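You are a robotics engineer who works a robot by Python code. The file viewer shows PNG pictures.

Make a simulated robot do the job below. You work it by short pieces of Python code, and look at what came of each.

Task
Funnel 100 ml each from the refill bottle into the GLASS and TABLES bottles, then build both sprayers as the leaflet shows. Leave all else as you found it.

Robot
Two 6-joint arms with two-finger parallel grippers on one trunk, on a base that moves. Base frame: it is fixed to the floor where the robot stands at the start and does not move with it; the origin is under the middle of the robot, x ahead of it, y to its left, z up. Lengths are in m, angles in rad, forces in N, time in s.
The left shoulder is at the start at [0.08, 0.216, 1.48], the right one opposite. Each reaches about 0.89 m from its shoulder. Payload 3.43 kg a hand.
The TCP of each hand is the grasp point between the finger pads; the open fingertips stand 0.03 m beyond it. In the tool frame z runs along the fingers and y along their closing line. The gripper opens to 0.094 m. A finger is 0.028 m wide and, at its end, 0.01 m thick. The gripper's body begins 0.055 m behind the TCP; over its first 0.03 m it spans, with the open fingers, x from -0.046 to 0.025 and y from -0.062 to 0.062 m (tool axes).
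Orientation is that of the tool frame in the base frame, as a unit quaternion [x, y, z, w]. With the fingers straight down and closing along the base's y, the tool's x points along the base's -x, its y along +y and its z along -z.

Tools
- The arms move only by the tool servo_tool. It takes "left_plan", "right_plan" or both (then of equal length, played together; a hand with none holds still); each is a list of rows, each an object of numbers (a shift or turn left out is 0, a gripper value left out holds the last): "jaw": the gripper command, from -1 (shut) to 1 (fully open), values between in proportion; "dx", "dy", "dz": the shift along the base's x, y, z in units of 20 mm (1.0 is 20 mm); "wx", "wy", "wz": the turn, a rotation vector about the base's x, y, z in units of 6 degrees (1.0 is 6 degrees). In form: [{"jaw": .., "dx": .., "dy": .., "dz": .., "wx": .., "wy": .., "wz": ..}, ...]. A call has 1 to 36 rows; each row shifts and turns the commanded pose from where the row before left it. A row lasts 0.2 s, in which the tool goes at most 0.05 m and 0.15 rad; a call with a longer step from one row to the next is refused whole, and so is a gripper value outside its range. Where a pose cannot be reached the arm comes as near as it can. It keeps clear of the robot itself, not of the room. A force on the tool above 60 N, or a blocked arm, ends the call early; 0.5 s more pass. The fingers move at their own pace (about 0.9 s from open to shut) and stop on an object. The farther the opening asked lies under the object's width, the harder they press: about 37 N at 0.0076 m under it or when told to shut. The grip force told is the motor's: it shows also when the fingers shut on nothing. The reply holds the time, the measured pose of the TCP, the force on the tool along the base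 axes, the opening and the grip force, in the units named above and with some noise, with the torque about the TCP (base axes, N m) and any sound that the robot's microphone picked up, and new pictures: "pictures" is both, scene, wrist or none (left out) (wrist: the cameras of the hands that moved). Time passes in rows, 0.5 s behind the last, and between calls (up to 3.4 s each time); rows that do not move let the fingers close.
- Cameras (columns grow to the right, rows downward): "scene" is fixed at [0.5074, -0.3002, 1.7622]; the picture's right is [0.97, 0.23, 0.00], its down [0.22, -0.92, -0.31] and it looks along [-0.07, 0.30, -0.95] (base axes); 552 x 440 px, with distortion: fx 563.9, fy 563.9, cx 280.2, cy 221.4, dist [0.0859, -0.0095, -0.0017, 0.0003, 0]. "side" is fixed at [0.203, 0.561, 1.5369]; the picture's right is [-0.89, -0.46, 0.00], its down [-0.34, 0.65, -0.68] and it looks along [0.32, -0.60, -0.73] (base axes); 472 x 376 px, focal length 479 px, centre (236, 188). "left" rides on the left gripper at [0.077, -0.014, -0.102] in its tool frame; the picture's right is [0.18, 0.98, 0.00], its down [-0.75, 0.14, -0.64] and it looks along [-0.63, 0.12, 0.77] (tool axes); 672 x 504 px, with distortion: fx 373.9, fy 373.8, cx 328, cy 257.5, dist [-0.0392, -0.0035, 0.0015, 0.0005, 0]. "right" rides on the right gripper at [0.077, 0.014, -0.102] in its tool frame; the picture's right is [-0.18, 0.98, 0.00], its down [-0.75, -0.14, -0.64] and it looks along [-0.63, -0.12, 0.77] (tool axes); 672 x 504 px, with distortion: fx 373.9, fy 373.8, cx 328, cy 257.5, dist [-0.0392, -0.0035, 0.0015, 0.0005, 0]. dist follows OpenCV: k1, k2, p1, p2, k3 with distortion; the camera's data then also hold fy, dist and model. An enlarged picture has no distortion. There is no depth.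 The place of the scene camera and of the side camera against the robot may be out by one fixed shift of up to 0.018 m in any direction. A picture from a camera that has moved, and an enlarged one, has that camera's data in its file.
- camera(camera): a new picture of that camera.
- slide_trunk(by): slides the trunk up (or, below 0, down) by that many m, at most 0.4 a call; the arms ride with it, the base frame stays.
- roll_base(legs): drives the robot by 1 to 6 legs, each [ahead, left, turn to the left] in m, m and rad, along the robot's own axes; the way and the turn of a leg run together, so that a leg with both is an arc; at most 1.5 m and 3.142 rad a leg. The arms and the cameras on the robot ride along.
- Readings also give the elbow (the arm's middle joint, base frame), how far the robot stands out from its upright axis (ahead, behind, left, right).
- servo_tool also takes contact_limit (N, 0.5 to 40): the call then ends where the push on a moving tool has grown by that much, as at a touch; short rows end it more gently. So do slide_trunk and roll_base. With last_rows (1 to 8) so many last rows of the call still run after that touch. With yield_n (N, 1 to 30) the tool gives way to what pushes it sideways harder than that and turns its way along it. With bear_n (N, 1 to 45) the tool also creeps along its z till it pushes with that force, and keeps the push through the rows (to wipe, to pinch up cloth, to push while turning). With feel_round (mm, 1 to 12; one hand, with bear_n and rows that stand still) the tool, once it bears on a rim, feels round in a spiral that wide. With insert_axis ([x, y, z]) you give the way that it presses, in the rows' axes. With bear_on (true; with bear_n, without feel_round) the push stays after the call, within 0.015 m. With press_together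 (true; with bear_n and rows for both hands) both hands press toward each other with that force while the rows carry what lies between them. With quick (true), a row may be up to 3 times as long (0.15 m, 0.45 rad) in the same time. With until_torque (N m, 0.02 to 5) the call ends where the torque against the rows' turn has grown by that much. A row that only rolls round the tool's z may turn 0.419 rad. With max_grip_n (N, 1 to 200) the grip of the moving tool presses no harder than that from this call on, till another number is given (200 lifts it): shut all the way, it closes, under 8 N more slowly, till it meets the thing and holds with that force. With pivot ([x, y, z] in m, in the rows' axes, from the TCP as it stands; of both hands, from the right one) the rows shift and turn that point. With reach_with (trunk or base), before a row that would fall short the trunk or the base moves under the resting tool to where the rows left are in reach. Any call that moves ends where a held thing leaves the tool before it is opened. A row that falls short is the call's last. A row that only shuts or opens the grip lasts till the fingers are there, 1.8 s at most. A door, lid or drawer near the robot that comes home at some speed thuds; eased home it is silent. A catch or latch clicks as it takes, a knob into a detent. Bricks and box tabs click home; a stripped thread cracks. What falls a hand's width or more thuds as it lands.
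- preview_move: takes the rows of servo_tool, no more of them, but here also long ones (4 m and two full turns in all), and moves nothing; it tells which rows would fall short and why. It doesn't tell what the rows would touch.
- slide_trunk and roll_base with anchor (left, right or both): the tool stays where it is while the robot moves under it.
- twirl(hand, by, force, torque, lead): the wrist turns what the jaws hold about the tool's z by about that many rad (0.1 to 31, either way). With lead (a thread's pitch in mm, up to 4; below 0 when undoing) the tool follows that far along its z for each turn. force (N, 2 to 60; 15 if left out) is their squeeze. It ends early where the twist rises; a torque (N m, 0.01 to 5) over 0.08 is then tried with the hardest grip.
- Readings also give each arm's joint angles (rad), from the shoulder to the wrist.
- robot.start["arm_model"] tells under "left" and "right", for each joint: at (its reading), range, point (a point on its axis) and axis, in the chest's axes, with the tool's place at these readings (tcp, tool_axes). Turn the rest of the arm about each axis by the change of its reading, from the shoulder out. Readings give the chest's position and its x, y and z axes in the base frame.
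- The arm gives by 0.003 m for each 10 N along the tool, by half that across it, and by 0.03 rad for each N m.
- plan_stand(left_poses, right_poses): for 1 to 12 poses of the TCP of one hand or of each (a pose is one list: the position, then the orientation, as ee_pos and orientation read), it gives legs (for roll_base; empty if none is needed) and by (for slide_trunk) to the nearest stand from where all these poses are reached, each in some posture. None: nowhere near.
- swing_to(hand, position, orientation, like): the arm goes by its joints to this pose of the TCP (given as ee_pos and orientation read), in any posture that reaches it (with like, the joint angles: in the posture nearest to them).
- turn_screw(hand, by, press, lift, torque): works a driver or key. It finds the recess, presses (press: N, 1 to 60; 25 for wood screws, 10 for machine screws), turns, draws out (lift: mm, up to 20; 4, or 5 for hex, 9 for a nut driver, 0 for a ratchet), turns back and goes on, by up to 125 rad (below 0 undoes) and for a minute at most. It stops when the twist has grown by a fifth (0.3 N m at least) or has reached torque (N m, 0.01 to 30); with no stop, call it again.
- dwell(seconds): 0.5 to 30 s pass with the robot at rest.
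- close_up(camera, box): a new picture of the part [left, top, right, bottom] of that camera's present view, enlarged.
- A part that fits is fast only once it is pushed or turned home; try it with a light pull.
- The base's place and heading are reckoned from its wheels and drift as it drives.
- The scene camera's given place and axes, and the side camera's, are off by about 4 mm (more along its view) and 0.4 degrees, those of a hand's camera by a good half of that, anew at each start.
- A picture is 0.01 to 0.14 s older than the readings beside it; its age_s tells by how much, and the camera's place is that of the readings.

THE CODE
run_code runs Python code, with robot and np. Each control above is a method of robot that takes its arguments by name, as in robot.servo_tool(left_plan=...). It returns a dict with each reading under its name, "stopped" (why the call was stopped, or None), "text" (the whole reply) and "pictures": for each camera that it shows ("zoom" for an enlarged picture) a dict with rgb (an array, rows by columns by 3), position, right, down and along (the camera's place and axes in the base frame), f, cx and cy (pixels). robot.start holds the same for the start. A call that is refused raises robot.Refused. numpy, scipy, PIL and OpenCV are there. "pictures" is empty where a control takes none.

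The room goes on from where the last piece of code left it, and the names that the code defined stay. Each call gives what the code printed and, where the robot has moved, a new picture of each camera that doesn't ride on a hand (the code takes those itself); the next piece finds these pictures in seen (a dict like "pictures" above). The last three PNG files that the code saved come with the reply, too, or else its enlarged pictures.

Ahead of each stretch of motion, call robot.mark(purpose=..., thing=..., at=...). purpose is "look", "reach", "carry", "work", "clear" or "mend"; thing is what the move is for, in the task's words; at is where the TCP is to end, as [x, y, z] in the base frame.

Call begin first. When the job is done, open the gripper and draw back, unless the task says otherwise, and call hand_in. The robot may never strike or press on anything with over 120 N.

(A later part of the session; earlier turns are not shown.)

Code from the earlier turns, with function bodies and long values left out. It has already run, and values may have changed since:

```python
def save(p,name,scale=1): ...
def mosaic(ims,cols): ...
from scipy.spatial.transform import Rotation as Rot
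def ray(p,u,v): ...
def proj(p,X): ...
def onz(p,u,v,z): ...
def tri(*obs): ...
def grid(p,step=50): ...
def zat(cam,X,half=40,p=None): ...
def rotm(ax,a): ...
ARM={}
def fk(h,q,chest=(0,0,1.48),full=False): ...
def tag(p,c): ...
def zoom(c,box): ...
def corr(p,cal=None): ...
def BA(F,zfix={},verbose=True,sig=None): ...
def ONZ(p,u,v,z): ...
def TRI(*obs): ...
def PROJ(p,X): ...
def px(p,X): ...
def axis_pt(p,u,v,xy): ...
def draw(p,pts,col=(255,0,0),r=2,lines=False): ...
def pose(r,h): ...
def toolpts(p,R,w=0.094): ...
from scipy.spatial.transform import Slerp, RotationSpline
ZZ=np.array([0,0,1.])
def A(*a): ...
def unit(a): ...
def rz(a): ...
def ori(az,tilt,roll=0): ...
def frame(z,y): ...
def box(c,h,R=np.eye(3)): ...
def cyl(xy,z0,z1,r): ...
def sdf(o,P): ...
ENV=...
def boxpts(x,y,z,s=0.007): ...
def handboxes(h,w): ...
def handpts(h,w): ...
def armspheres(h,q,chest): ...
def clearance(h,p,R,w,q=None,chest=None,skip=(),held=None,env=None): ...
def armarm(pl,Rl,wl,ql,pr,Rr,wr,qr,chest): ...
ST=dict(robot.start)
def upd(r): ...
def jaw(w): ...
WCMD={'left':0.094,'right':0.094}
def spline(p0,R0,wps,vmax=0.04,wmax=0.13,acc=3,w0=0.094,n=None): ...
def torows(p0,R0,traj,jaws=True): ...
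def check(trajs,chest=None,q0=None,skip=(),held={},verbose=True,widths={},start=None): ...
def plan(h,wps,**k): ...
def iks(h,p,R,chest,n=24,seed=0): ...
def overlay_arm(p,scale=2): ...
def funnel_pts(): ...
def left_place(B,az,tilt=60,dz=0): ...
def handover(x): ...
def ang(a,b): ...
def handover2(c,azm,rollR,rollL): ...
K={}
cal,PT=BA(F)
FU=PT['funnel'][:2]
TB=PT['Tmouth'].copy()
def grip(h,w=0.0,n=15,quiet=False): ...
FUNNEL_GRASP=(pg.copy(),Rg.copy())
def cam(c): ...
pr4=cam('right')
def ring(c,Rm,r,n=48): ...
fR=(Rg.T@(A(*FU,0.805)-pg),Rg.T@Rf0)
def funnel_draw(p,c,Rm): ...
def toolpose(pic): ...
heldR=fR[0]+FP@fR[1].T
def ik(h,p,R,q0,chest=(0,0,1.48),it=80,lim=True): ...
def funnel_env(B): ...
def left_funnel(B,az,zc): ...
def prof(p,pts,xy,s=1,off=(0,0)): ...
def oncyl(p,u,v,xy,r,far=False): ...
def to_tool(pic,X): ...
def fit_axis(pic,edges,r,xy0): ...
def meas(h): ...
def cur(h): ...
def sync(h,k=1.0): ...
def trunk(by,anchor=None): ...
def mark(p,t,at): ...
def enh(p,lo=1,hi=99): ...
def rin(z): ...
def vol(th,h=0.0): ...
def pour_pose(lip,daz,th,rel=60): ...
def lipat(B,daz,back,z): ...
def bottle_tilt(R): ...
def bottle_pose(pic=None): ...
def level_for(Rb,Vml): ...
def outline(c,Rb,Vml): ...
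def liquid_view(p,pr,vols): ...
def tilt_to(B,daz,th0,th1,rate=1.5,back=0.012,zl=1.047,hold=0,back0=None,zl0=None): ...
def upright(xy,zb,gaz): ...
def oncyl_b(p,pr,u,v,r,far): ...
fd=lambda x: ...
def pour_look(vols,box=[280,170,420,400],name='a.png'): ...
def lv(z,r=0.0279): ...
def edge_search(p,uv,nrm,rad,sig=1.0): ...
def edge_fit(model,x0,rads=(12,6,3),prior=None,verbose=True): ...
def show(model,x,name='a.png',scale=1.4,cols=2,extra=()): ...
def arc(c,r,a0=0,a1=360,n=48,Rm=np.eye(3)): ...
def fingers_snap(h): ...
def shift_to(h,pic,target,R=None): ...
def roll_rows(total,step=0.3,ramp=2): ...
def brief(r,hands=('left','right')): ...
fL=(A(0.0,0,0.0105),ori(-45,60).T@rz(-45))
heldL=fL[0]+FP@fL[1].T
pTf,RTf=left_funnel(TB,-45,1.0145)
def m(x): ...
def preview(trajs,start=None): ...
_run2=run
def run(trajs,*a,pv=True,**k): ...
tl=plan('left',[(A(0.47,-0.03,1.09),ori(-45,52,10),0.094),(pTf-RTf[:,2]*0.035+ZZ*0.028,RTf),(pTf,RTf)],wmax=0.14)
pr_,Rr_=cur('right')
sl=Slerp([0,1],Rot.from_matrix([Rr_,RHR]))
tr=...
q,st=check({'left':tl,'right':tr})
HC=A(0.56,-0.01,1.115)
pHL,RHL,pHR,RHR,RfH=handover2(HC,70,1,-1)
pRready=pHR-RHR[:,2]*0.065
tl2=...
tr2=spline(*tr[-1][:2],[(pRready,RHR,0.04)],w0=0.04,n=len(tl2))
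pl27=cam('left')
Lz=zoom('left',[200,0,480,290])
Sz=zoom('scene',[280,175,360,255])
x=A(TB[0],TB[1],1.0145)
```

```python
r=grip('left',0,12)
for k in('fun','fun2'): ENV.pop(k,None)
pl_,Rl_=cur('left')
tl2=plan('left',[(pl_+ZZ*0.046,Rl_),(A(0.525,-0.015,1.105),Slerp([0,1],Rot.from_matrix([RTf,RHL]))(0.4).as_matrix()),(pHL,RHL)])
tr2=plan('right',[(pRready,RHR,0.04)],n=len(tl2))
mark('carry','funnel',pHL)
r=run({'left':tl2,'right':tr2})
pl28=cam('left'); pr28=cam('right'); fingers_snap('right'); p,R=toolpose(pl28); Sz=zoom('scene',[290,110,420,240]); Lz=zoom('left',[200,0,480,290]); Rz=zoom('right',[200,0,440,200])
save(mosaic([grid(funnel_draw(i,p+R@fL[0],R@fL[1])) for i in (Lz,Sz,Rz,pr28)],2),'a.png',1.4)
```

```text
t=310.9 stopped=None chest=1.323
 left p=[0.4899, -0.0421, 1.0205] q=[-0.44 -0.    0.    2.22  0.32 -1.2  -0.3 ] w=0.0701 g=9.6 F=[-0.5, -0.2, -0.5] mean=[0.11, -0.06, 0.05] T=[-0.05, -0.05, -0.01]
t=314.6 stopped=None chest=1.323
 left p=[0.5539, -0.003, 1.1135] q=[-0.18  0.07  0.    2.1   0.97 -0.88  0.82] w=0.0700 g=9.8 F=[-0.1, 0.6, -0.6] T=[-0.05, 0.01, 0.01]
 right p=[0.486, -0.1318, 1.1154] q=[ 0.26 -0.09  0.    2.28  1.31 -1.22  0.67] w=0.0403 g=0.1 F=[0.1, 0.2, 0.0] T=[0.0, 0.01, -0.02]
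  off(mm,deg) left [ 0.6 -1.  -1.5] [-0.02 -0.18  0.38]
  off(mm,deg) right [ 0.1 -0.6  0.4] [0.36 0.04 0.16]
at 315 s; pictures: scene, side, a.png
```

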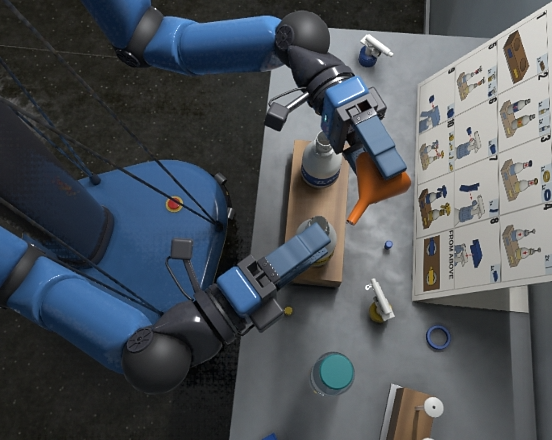

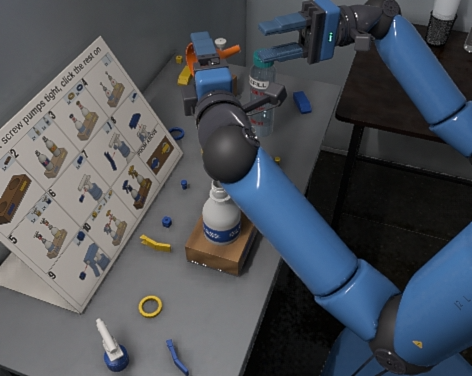

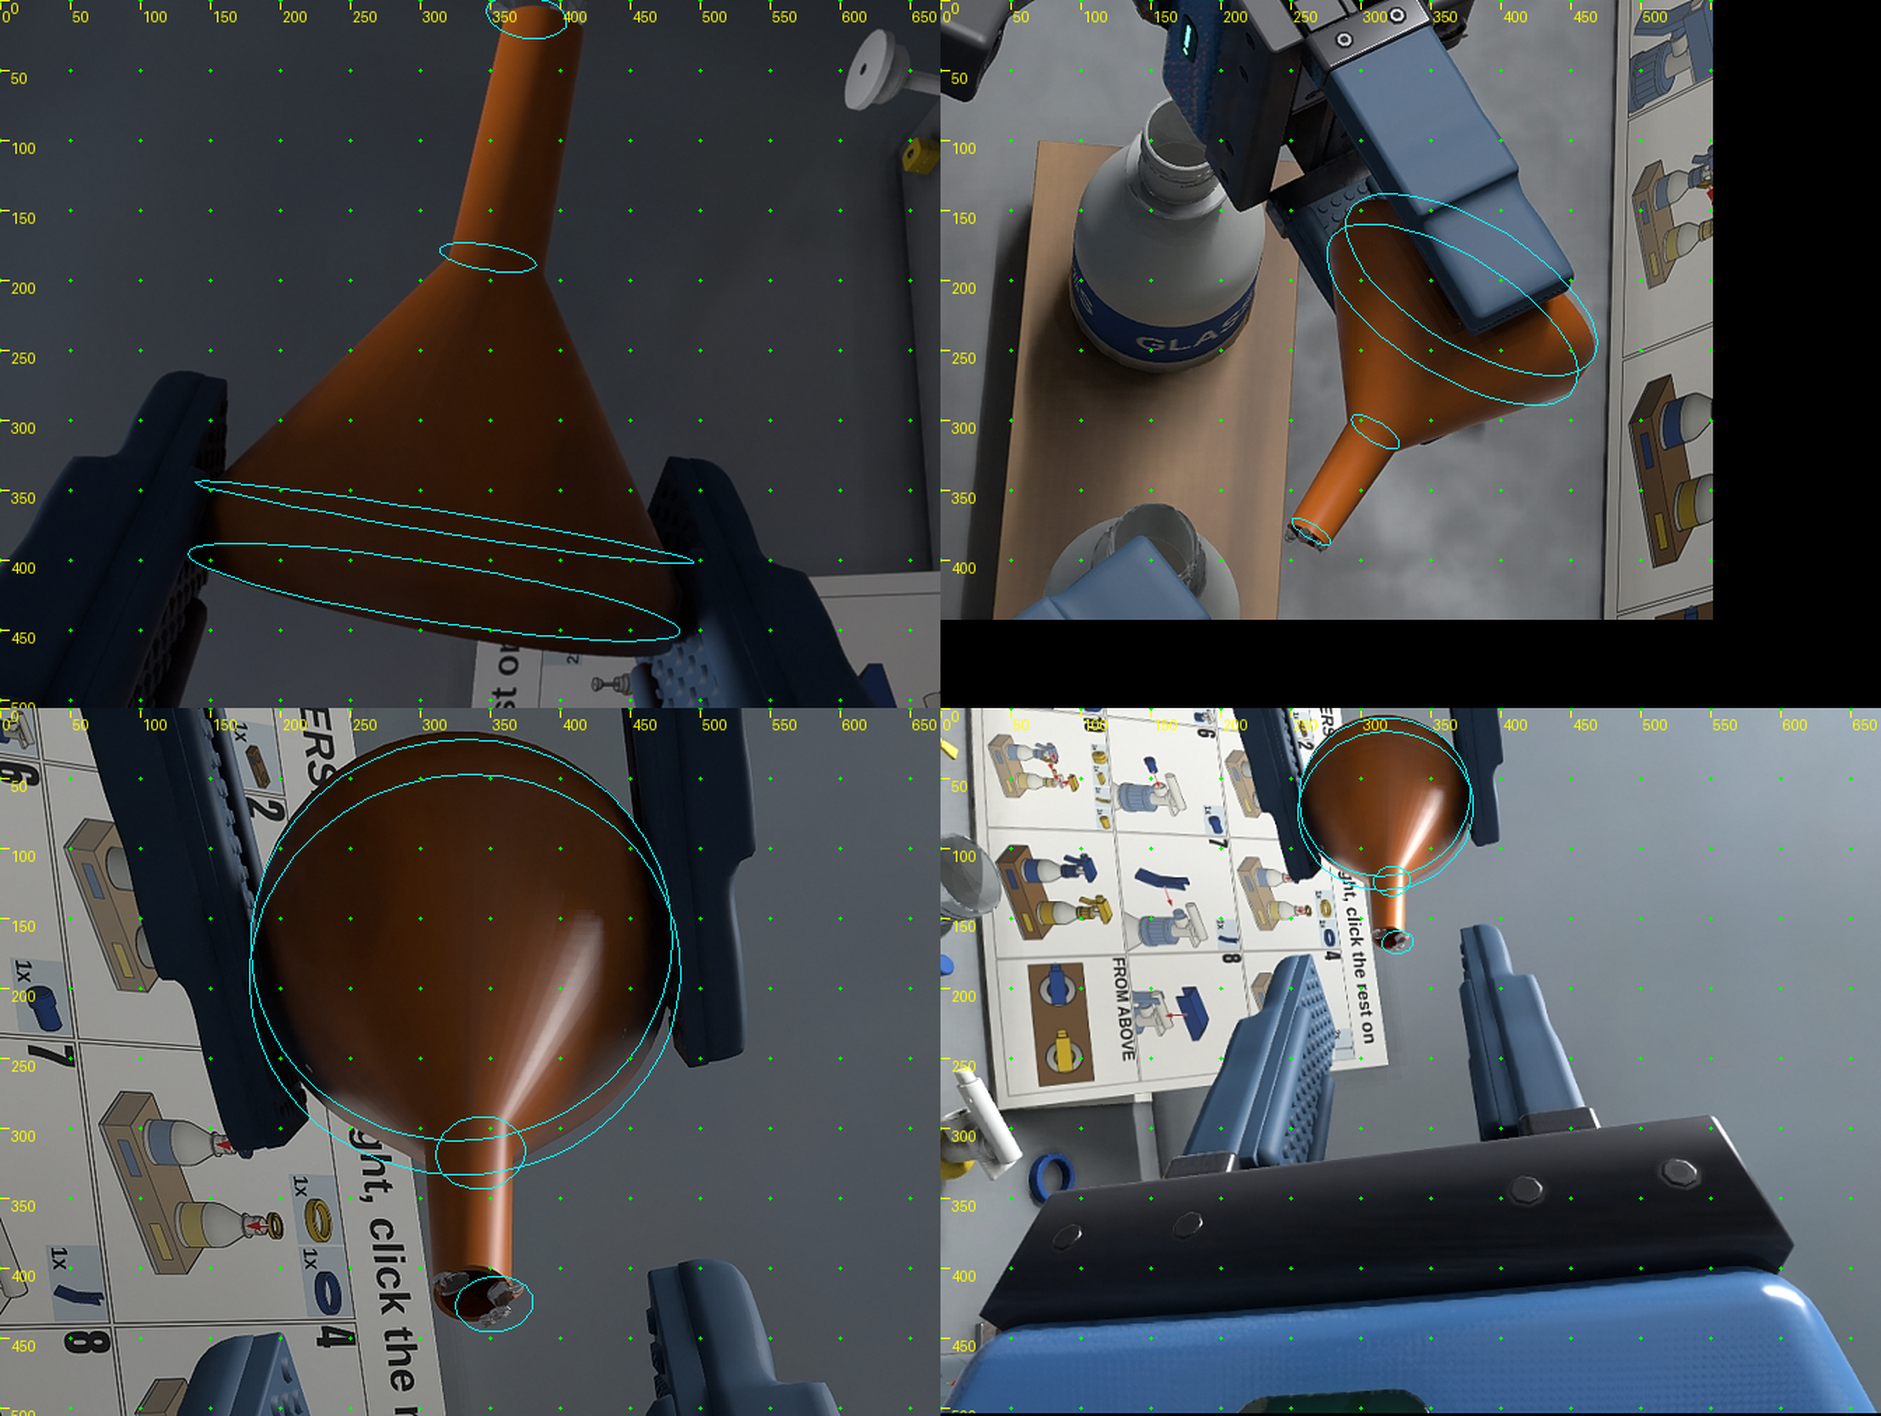

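```python
p,R=toolpose(pl28); cF=p+R@fL[0]-ZZ*0.0015
pt,Rt=shift_to('right',pr28,cF-RHR@fR[0],RHR)
mark('reach','funnel',pt)
r=run({'right':plan('right',[(pt,Rt,0.026)],vmax=0.02)})
r=grip('right',0,15)
pr29=cam('right'); p,R=toolpose(pr29)
save(mosaic([grid(funnel_draw(pr29,p+R@fR[0],R@fR[1])),grid(pr4)],2),'a.png',1.4)
pg,Rg=FUNNEL_GRASP
pr_,Rr_=cur('right'); Rm=Slerp([0,1],Rot.from_matrix([Rr_,Rg]))
tr=plan('right',[(pr_-Rr_[:,2]*0.03,Rr_),(A(0.60,-0.17,1.13),Rm(0.4).as_matrix()),(A(0.765,-0.225,1.07),Rm(0.93).as_matrix()),(pg+A(-0.003,0,0.11),Rg),(pg+A(-0.004,0,0.058),Rg)])
pl_,Rl_=cur('left'); WCMD['left']=0.094
YR=PT['yring'][:2]
tl=plan('left',[(pl_-Rl_[:,2]*0.055,Rl_),(A(0.52,0.16,1.08),ori(-30,55,-30),0.08),(A(0.525,0.255,0.98),ori(0,22),0.06),(A(*YR,0.93),ori(0,10),0.056)],n=len(tr))
q,st=check({'left':tl,'right':tr},held={'right':heldR},widths={'right':0.013}); print(preview({'left':tl,'right':tr}))
print(min(min(sdf(box(b_[0]+b_[1]@A(*[np.mean(x) for x in b[1:]]),[(x[1]-x[0])/2 for x in b[1:]],b_[1]),a_[0]+heldR@a_[1].T).min() for b in handboxes('left',b_[2])) for a_,b_ in zip(tr,tl)))
```

```text
t=316.4 stopped=None chest=1.323
 right p=[0.5265, -0.0839, 1.1145] q=[ 0.08 -0.    0.    2.19  1.18 -1.08  0.7 ] w=0.0263 g=0.0 F=[0.7, 0.6, 0.3] T=[0.0, -0.01, -0.03]
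  off(mm,deg) right [ 0.3 -1.   1.6] [ 0.11 -0.01  0.12]
t=318.4 stopped=None chest=1.323
 right p=[0.5268, -0.0839, 1.1144] q=[ 0.08 -0.    0.    2.19  1.18 -1.08  0.71] w=0.0121 g=12.2 F=[0.7, 0.8, -0.3] mean=[0.4, 0.15, 0.02] T=[-0.01, -0.01, -0.02]
rows 18 {'left': {'err': 0.0, 'dq': 0.12, 'marg': 0.01, 'err_i': 17, 'dq_i': 2, 'j': (5, 17)}, 'right': {'err': 0.0, 'dq': 0.21, 'marg': 0.14, 'err_i': 17, 'dq_i': 14, 'j': (5, 9)}} armarm (0.0536, 'leftfinger', 'rightfinger', 0)
  near: [('r', 'holder', 0.0342, 'held', 17), ('l', 'bpump', 0.0386, 'finger', 17), ('r', 'tube1h', 0.0387, 'body', 17), ('r', 'tube1', 0.0479, 'body', 17), ('r', 'tube2h', 0.049, 'body', 17), ('l', 'Gneck', 0.0774, 'finger', 1), ('r', 'tube2', 0.083, 'held', 12)]
  q: {'left': array([ 0.11,  0.26,  0.  ,  1.92,  0.02, -2.  , -0.1 ]), 'right': array([-0.01,  1.08,  0.  ,  0.45, -0.09, -1.2 ,  0.28])}
every row is in reach
0.009918262042394021
at 318 s; pictures: scene, side, a.png
```

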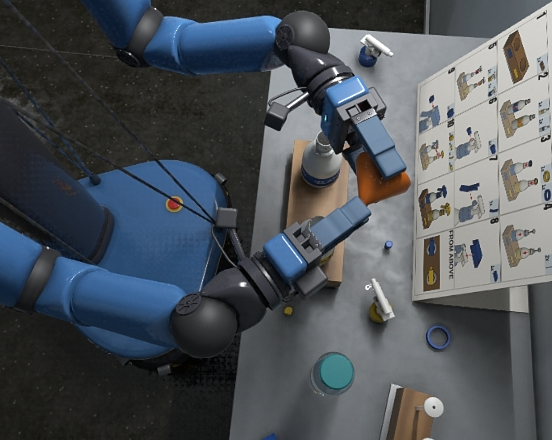

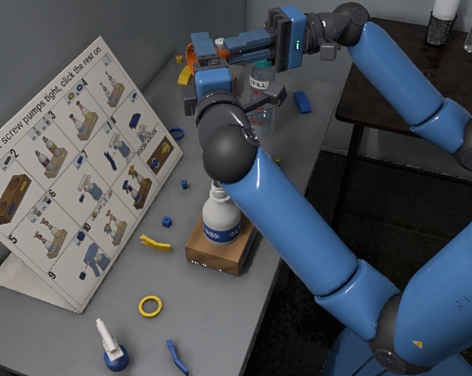

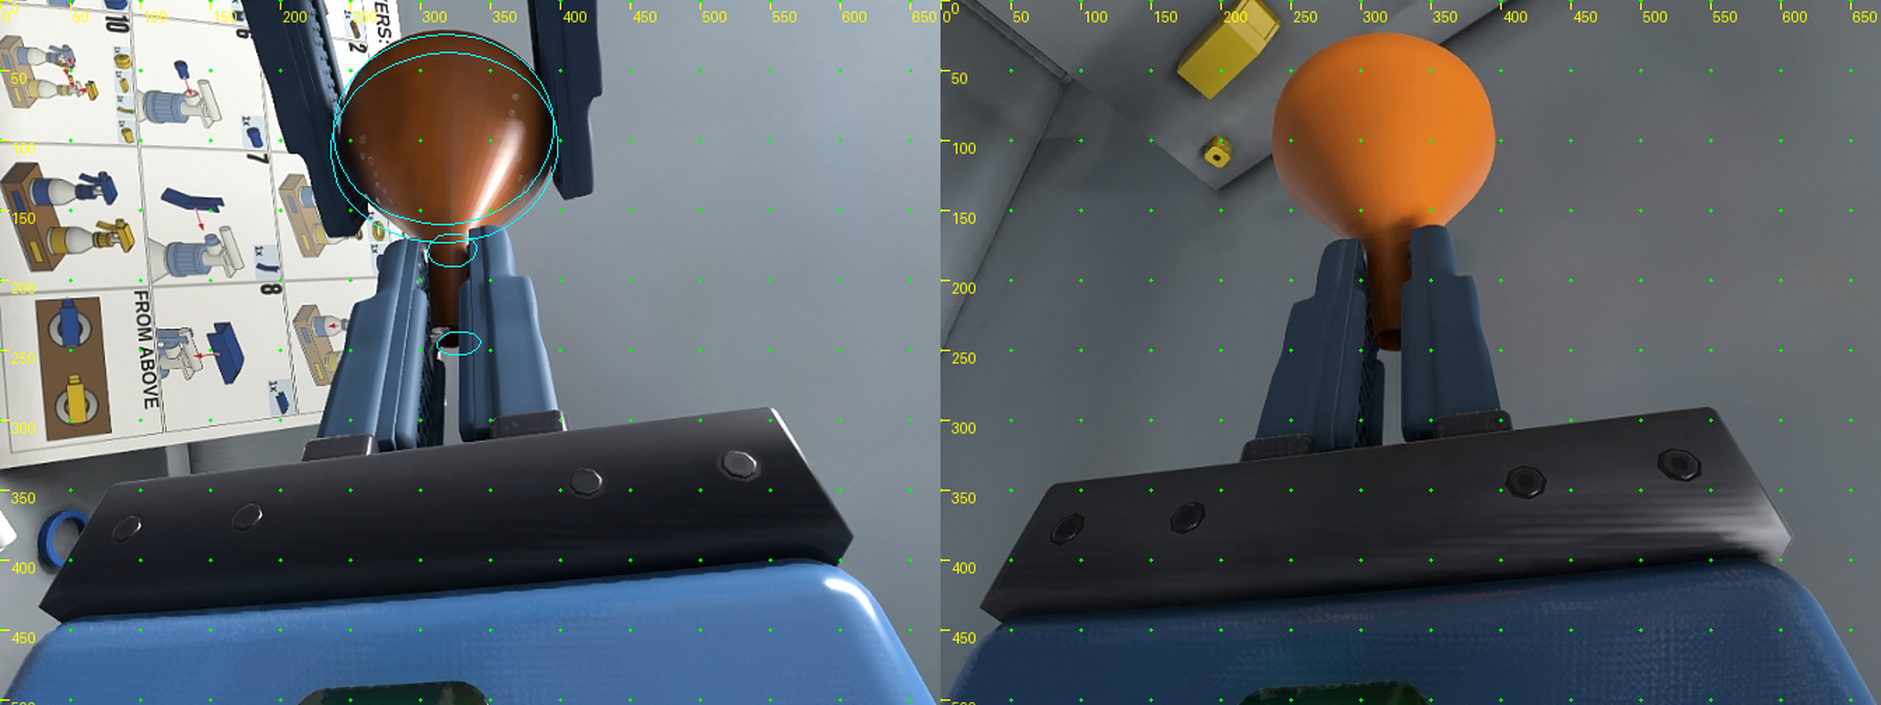

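```python
tl=plan('left',[(pl_-Rl_[:,2]*0.055,Rl_),(A(0.52,0.16,1.08),ori(-30,55,-30),0.08),(A(0.52,0.255,0.98),ori(0,24),0.06),(A(YR[0]-0.01,YR[1],0.93),ori(0,14),0.056)],n=len(tr))
for cz in (1.268,1.32): print(ik('left',A(*YR,0.8315),ori(0,0),q['left'],(0,0,cz)))
mark('carry','funnel',pg)
r=grip('left',0.094,200,quiet=True)
WCMD['right']=0.0
r=run({'left':tl,'right':tr})
r=trunk(-0.052)
pr30=cam('right'); pl30=cam('left'); p,R=toolpose(pr30); print(p,pg)
save(mosaic([grid(draw(funnel_draw(pr30,p+R@fR[0],R@fR[1]),arc(A(*FU,0.8),0.0368),r=0.6)),grid(draw(pl30,arc(A(*YR,0.8075),0.0197),r=0.6))],2),'a.png',1.4)
```

```text
(array([ 0.1014,  0.2978,  0.    ,  1.7146, -0.0001, -2.0071, -0.1013]), 0.00238428104175129)
(array([ 0.1014,  0.2639,  0.    ,  1.6004, -0.0001, -1.8644, -0.1013]), 1.6779190984927688e-07)
t=323.4 stopped=None chest=1.323
 left p=[0.5133, 0.259, 0.9295] q=[ 0.12  0.19  0.    2.    0.03 -1.94 -0.09] w=0.0560 g=0.0 F=[0.6, -0.5, 0.6] T=[-0.01, -0.01, 0.02]
 right p=[0.7979, -0.2306, 0.9387] q=[-0.    1.06  0.    0.47 -0.09 -1.2   0.28] w=0.0123 g=13.9 F=[0.2, 0.4, -0.9] T=[-0.02, 0.03, 0.02]
  off(mm,deg) left [ 0.8 -1.7 -0.5] [-0.06 -0.14  0.46]
  off(mm,deg) right [-0.8 -0.2 -2.5] [-0.01  0.11  0.11]
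t=324.6 stopped=None chest=1.272
 left p=[0.5135, 0.2598, 0.8781] q=[ 0.11  0.19  0.    2.    0.03 -1.94 -0.09] w=0.0560 g=0.0 F=[0.4, -0.2, 0.1] T=[0.01, 0.02, 0.01]
 right p=[0.7967, -0.2288, 0.8888] q=[-0.    1.07  0.    0.47 -0.09 -1.2   0.28] w=0.0123 g=13.5 F=[0.8, 0.7, -0.4] T=[0.05, 0.0, 0.01]
  off left [ 0.8 -0.4 -0.8]
  off right [-1.8  1.7 -0.7]
[ 0.7982 -0.2316  0.8901] [ 0.8027 -0.2304  0.8832]
at 325 s; pictures: scene, side, a.png
```

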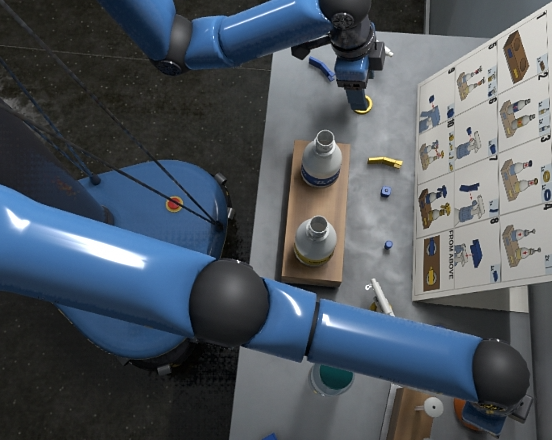

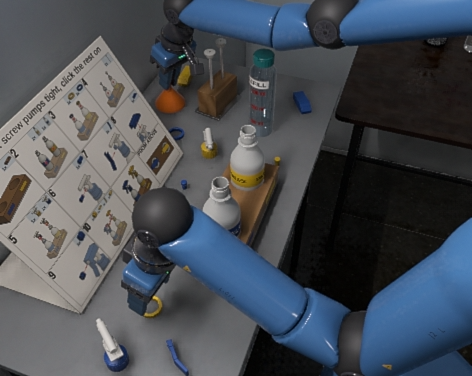

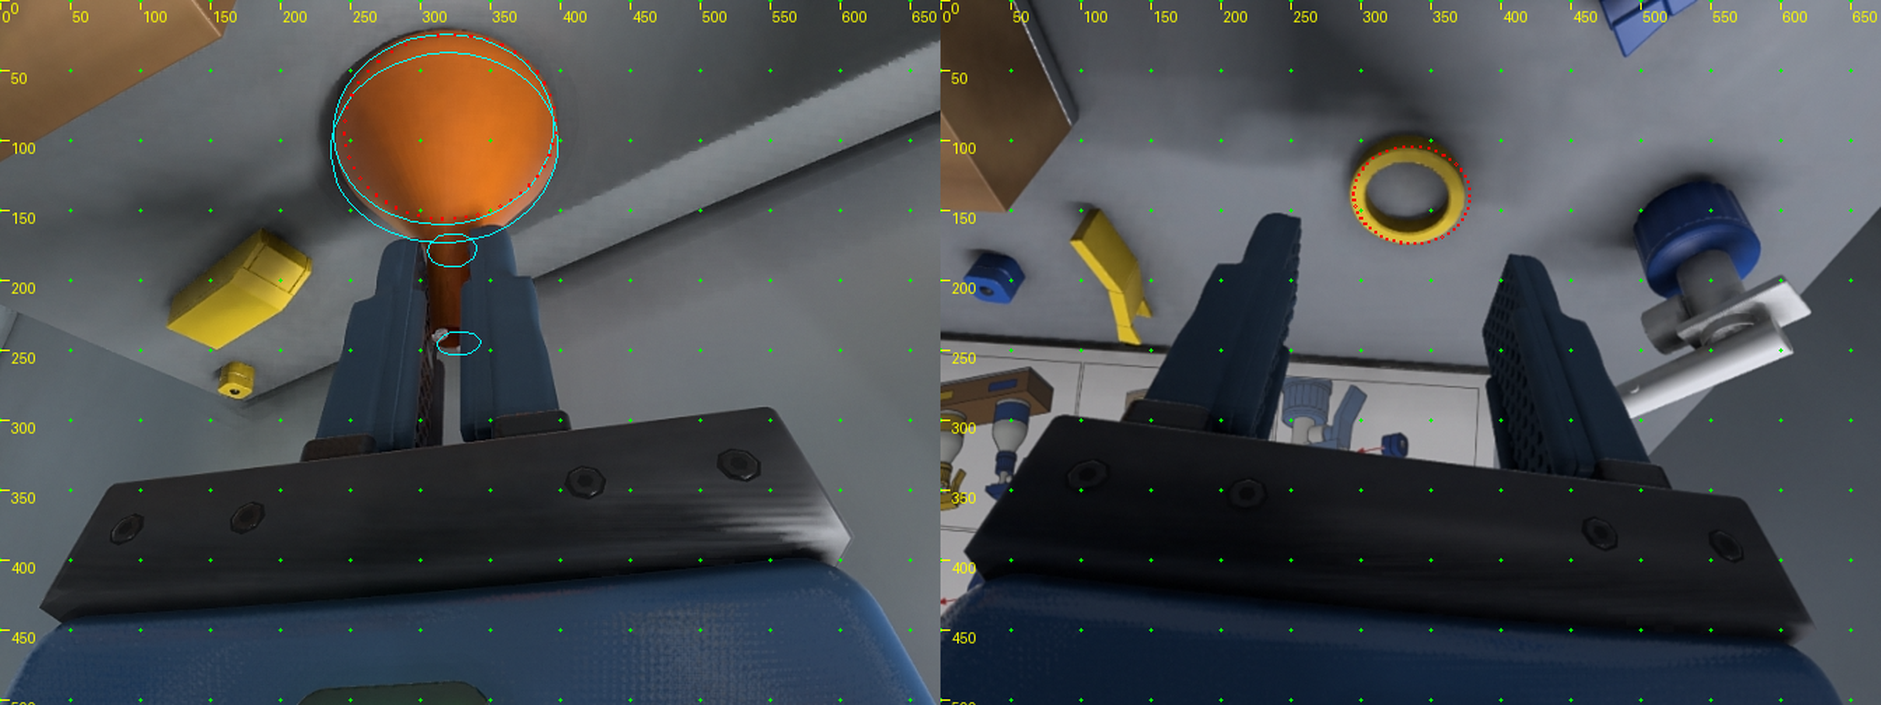

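```python
import inspect
save(K['l8_leaf1'],'a.png',1.6); save(K['l8_leaf2'],'b.png',1.6); save(K['r8_leaf1'],'c.png',1.6)
for k,v in ENV.items(): print(k,v[0],np.round(v[1],3),np.round(v[2],3), np.round(v[3],3) if v[0]=='cyl' else '')
```

```text
table box [ 0.639 -0.008  0.785] [0.255 0.45  0.015] 
leaflet box [0.721 0.128 0.935] [0.004 0.21  0.15 ] 
leafback box [0.808 0.14  0.804] [0.1  0.21 0.03] 
wall box [0.934 0.08  1.3  ] [0.03 1.   0.6 ] 
wallR box [ 0.9  -0.62  1.3 ] [0.35 0.03 0.6 ] 
dark box [ 0.1  -0.8   0.74] [0.34 0.3  0.02] 
rack box [0.486 0.021 0.824] [0.053 0.128 0.024] 
Tbody cyl [ 0.496 -0.049  0.859] 0.033 0.059
Tsh cyl [ 0.496 -0.049  0.918] 0.026 0.018
Tneck cyl [ 0.496 -0.049  0.938] 0.014 0.038
Tfl cyl [ 0.496 -0.049  0.94 ] 0.018 0.01
Gbody cyl [0.476 0.091 0.859] 0.033 0.059
Gsh cyl [0.476 0.091 0.918] 0.026 0.018
Gneck cyl [0.476 0.091 0.938] 0.014 0.038
Gfl cyl [0.476 0.091 0.94 ] 0.018 0.01
holder box [ 0.701 -0.286  0.831] [0.03  0.055 0.031] 
tube1 cyl [ 0.699 -0.26   0.883] 0.003 0.083
tube1h cyl [ 0.699 -0.26   0.961] 0.013 0.006
tube2 cyl [ 0.699 -0.311  0.883] 0.003 0.083
tube2h cyl [ 0.699 -0.311  0.961] 0.013 0.006
ypump cyl [ 0.612 -0.115  0.834] 0.036 0.034
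bpump cyl [0.525 0.362 0.834] 0.04 0.034
bring cyl [ 0.729 -0.139  0.804] 0.02 0.004
yring cyl [0.523 0.262 0.804] 0.02 0.004
bpiston cyl [ 0.622 -0.004  0.81 ] 0.006 0.009
ypiston cyl [ 0.478 -0.158  0.81 ] 0.006 0.009
bnozzle cyl [0.6   0.095 0.808] 0.009 0.007
ynozzle cyl [ 0.894 -0.41   0.808] 0.009 0.007
ytrig box [0.589 0.153 0.808] [0.031 0.007 0.008] 
btrig box [0.432 0.319 0.808] [0.031 0.007 0.008] 
bshroud box [ 0.513 -0.382  0.809] [0.035 0.013 0.009] 
yshroud box [ 0.832 -0.349  0.809] [0.036 0.013 0.009] 
refill cyl [ 0.557 -0.249  0.888] 0.029 0.087
rcap cyl [ 0.557 -0.249  0.987] 0.022 0.017
at 325 s; pictures: a.png, b.png, c.png
```

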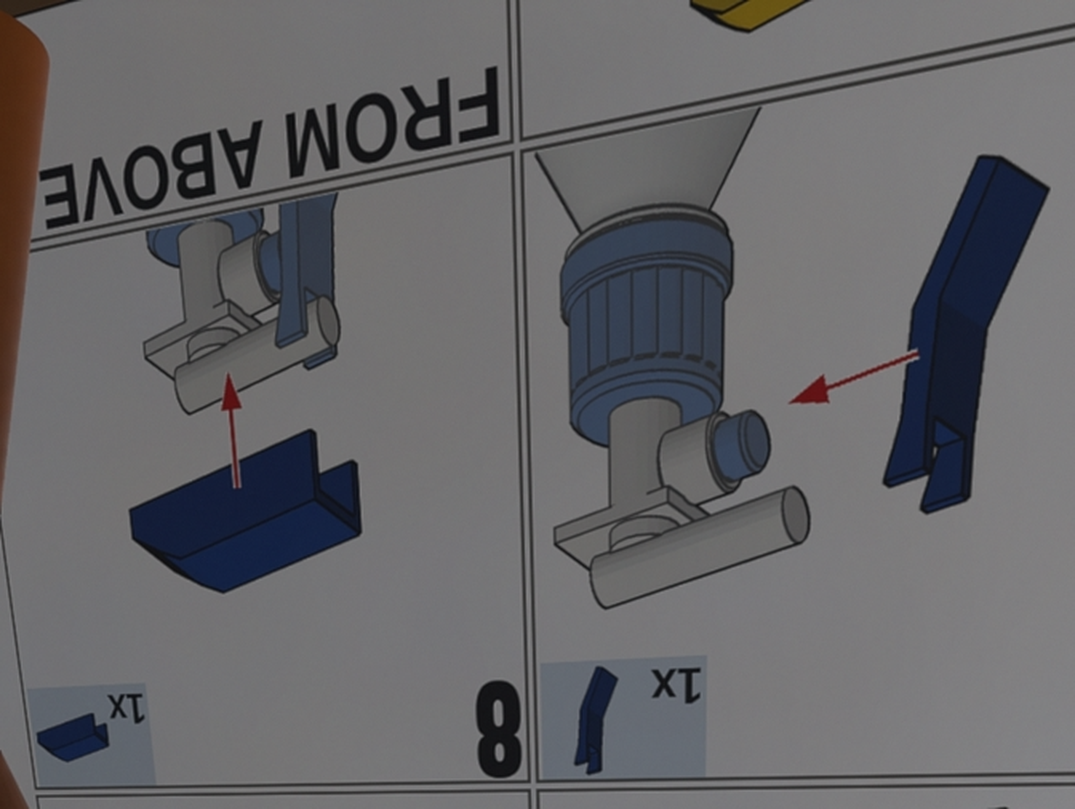

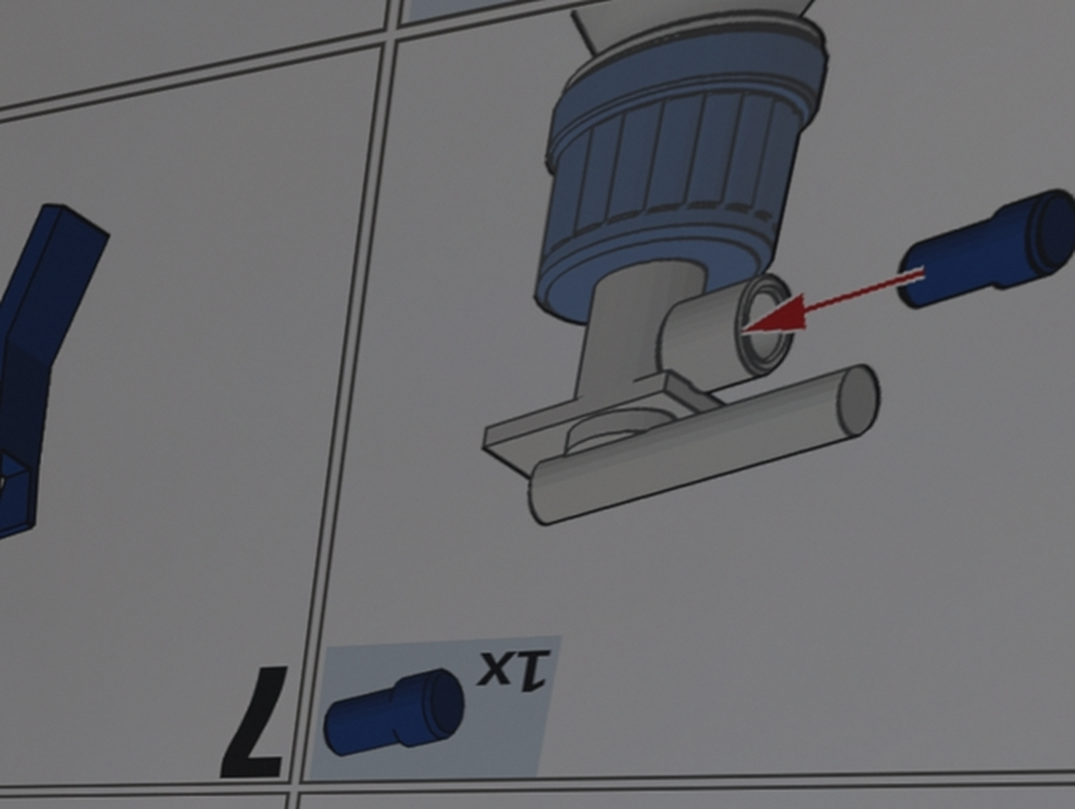

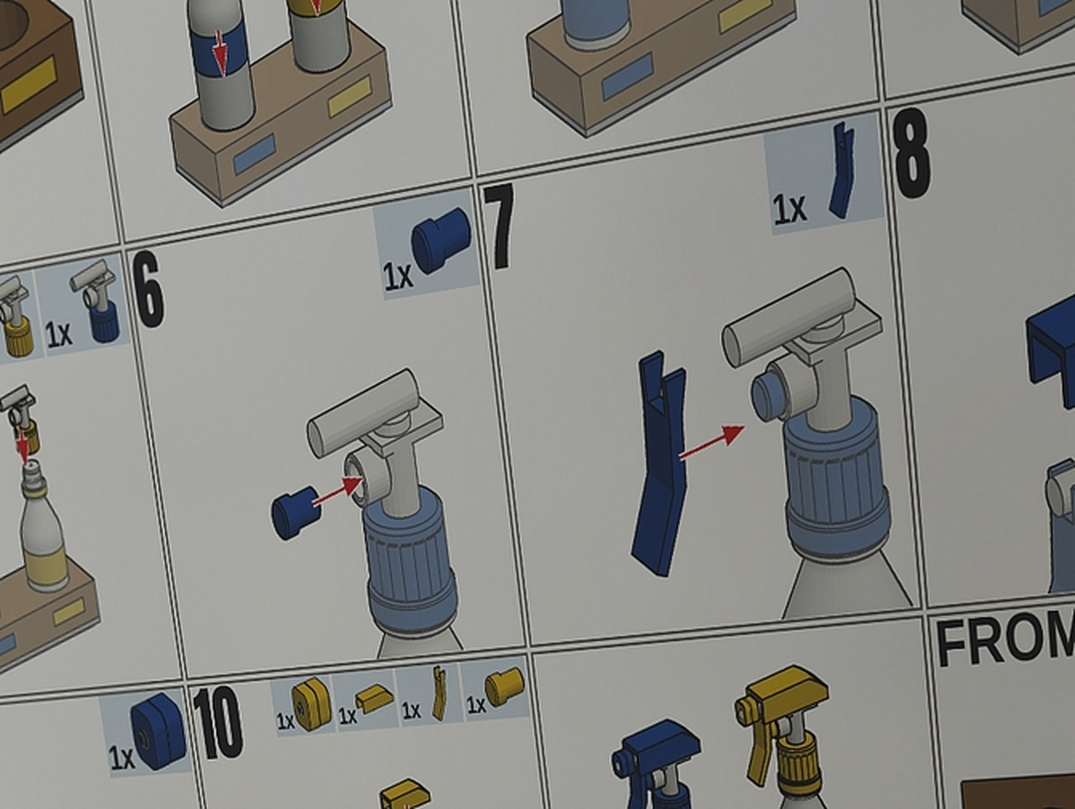

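```python
ps=cam('scene'); pd=cam('side'); pr=cam('right'); pl=cam('left')
save(mosaic([ps['rgb'],pd['rgb']],2),'a.png',1.8)
save(mosaic([pl['rgb'],pr['rgb']],2),'b.png',1.45)
z=zat('scene',A(0.8,-0.23,0.84),60,ps); save(z,'c.png',1.5)
print(cur('right'),cur('left'),WCMD); print(ST['chest position'],ST['right_joint angles'],ST['left_joint angles'])
for h in ARM: print(h,ARM[h]['rng'])
```

```text
(array([ 0.7976, -0.2296,  0.8891]), array([[-0.9108,  0.2525,  0.3265],
       [ 0.2376,  0.9676, -0.0856],
       [-0.3375, -0.0004, -0.9413]])) (array([0.5131, 0.26  , 0.8785]), array([[-0.9697, -0.004 ,  0.2444],
       [-0.0043,  1.    , -0.0005],
       [-0.2444, -0.0015, -0.9697]])) {'left': 0.056, 'right': 0.0}
[-0.0007, -0.0011, 1.2723] [-0.005, 1.066, 0.0, 0.466, -0.093, -1.203, 0.278] [0.113, 0.187, 0.0, 2.0, 0.03, -1.939, -0.094]
left [[-1.8675  1.8675]
 [-1.1519  2.1642]
 [ 0.      0.    ]
 [ 0.25    2.5656]
 [-2.8623  2.8623]
 [-2.0071  2.0071]
 [-3.002   3.002 ]]
right [[-1.8675  1.8675]
 [-1.1519  2.1642]
 [ 0.      0.    ]
 [ 0.25    2.5656]
 [-2.8623  2.8623]
 [-2.0071  2.0071]
 [-3.002   3.002 ]]
at 325 s; pictures: a.png, b.png, c.png
```

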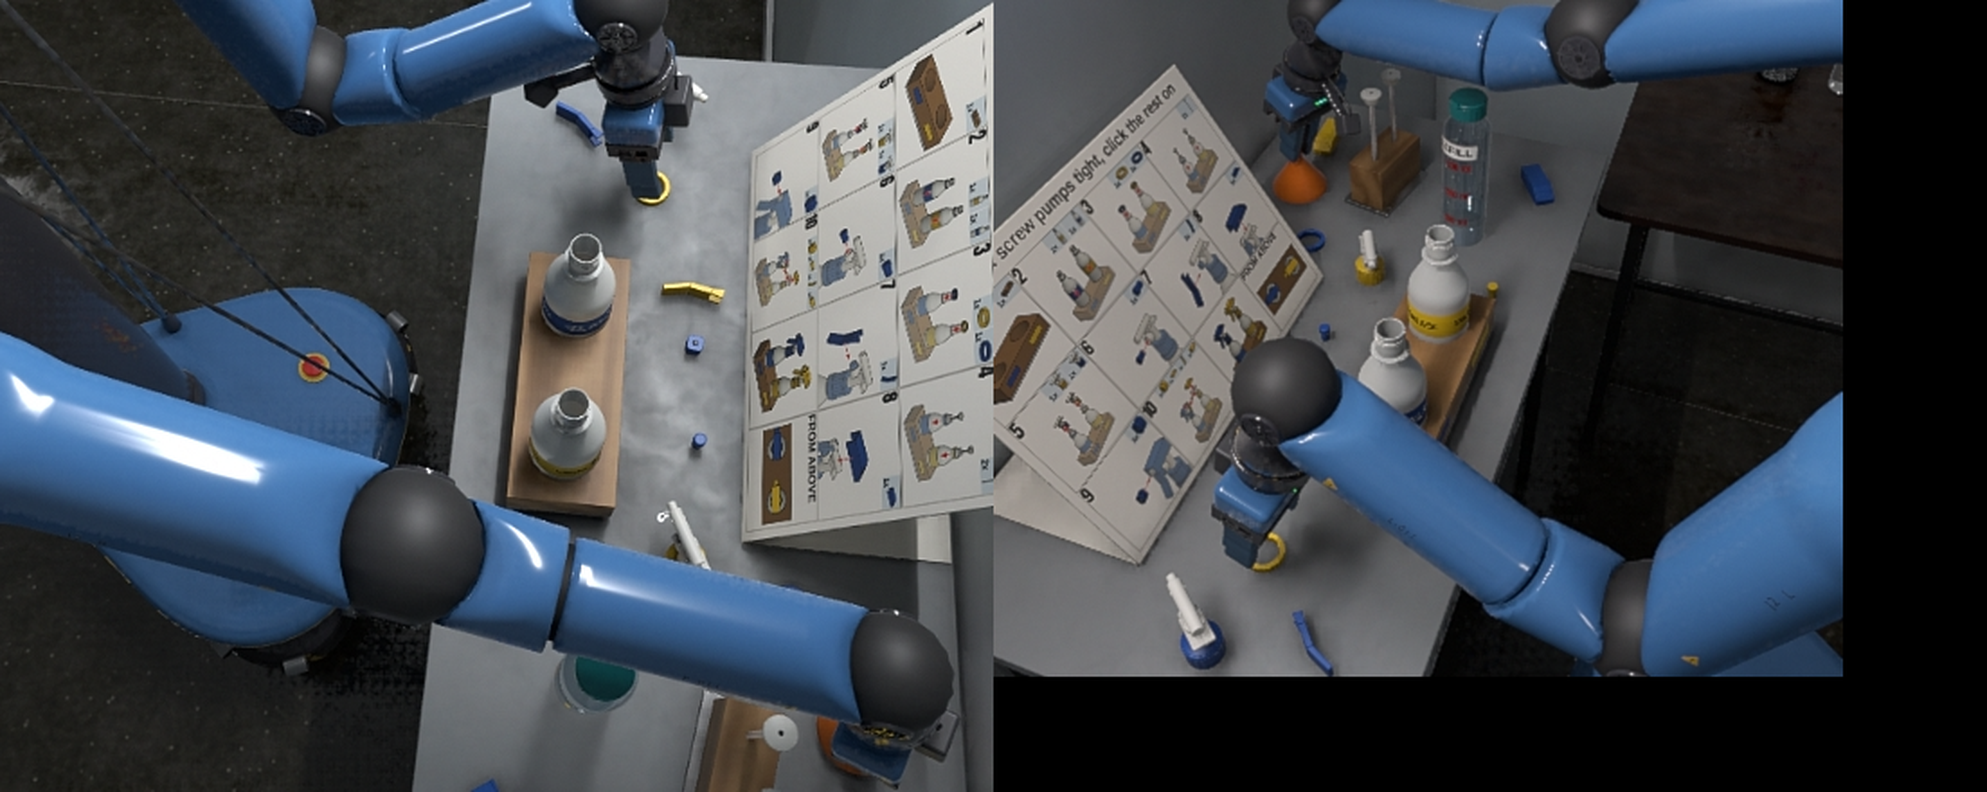

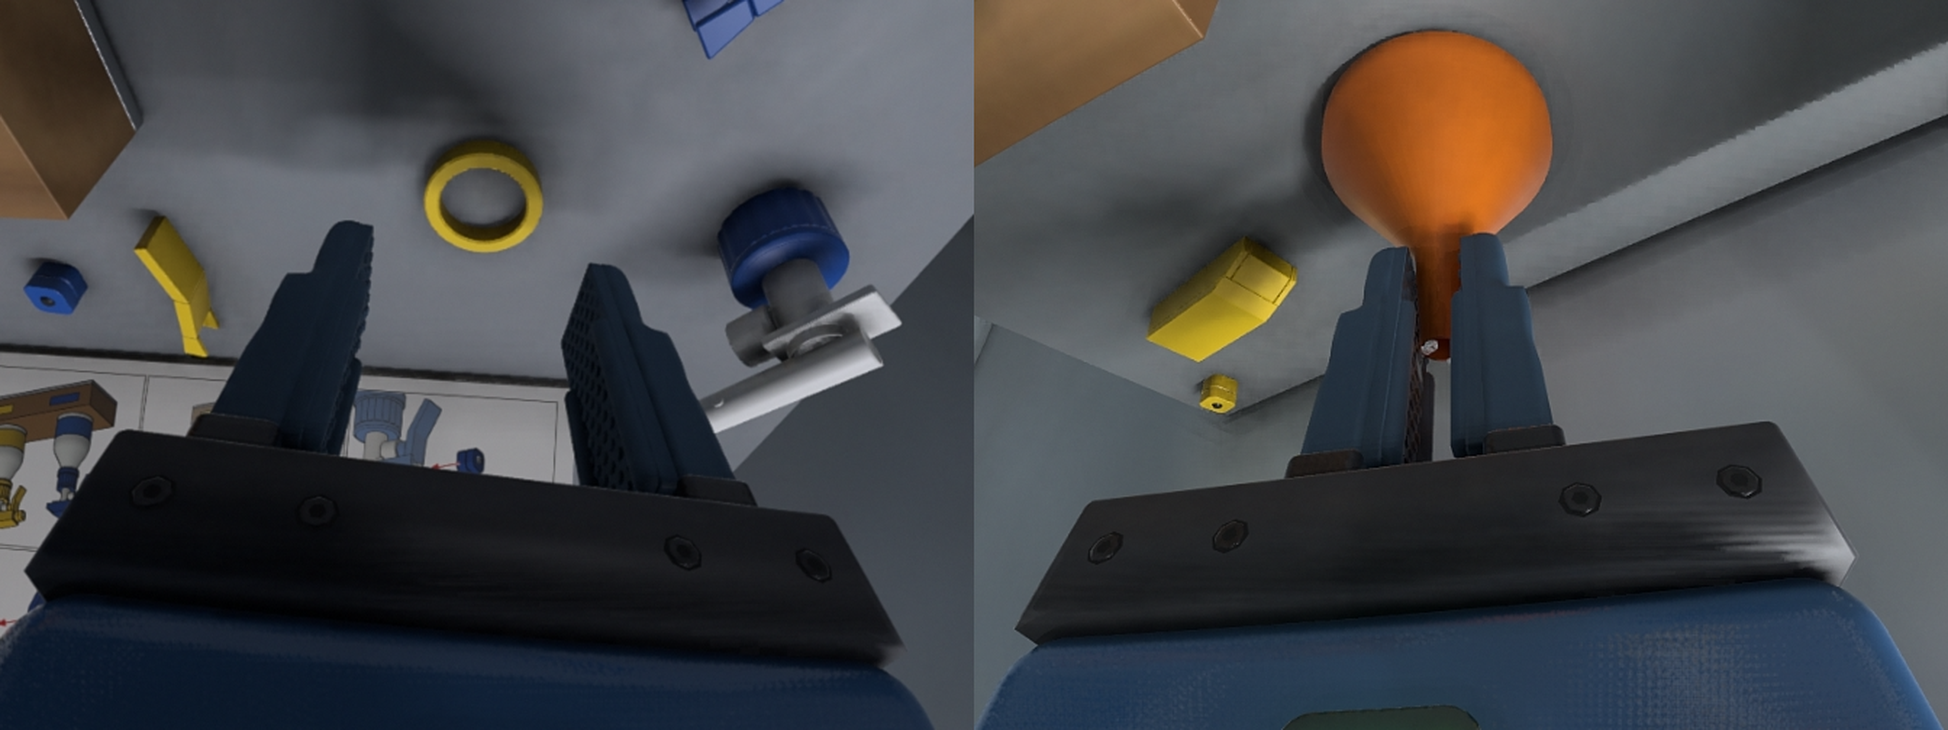

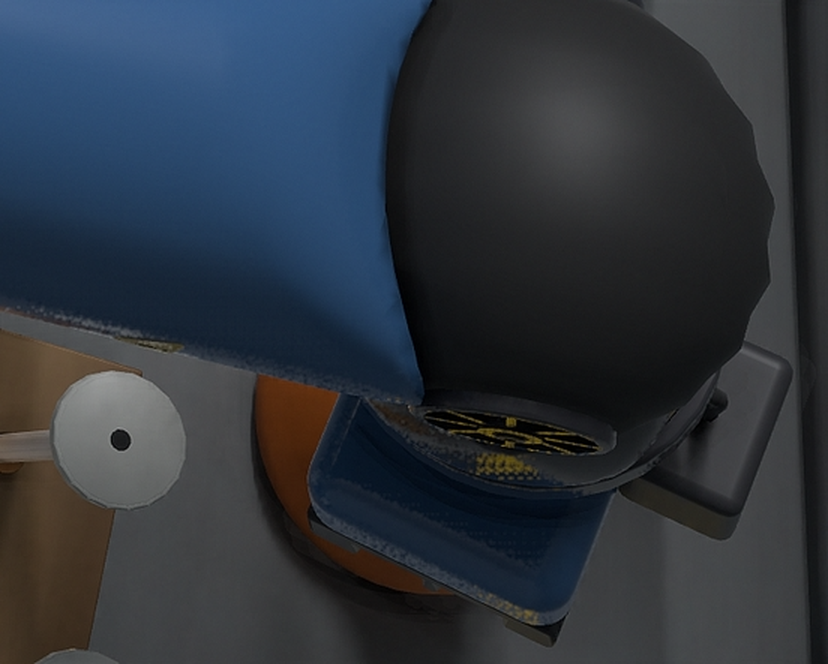

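```python
K['r30_sh']=zoom('right',[105,145,255,257]); K['r30_noz']=zoom('right',[135,245,205,297])
K['l30_pump']=zoom('left',[470,120,640,305]); K['l30_trig']=zoom('left',[55,140,205,252]); K['l30_noz']=zoom('left',[2,170,78,227]); K['l30_ring']=zoom('left',[268,85,400,184])
K['l30_btrig']=zoom('left',[450,0,562,84])
save(mosaic([grid(K['r30_sh']),grid(K['r30_noz'])],2),'a.png',1.45)
save(mosaic([grid(K['l30_pump']),grid(K['l30_trig'])],2),'b.png',1.45)
save(mosaic([grid(K['l30_noz']),grid(K['l30_ring'])],2),'c.png',1.45)
print([K[k]['rgb'].shape for k in ('l30_pump','r30_sh')])
```

```text
[(506, 672, 3), (506, 672, 3)]
at 325 s; pictures: a.png, b.png, c.png
```

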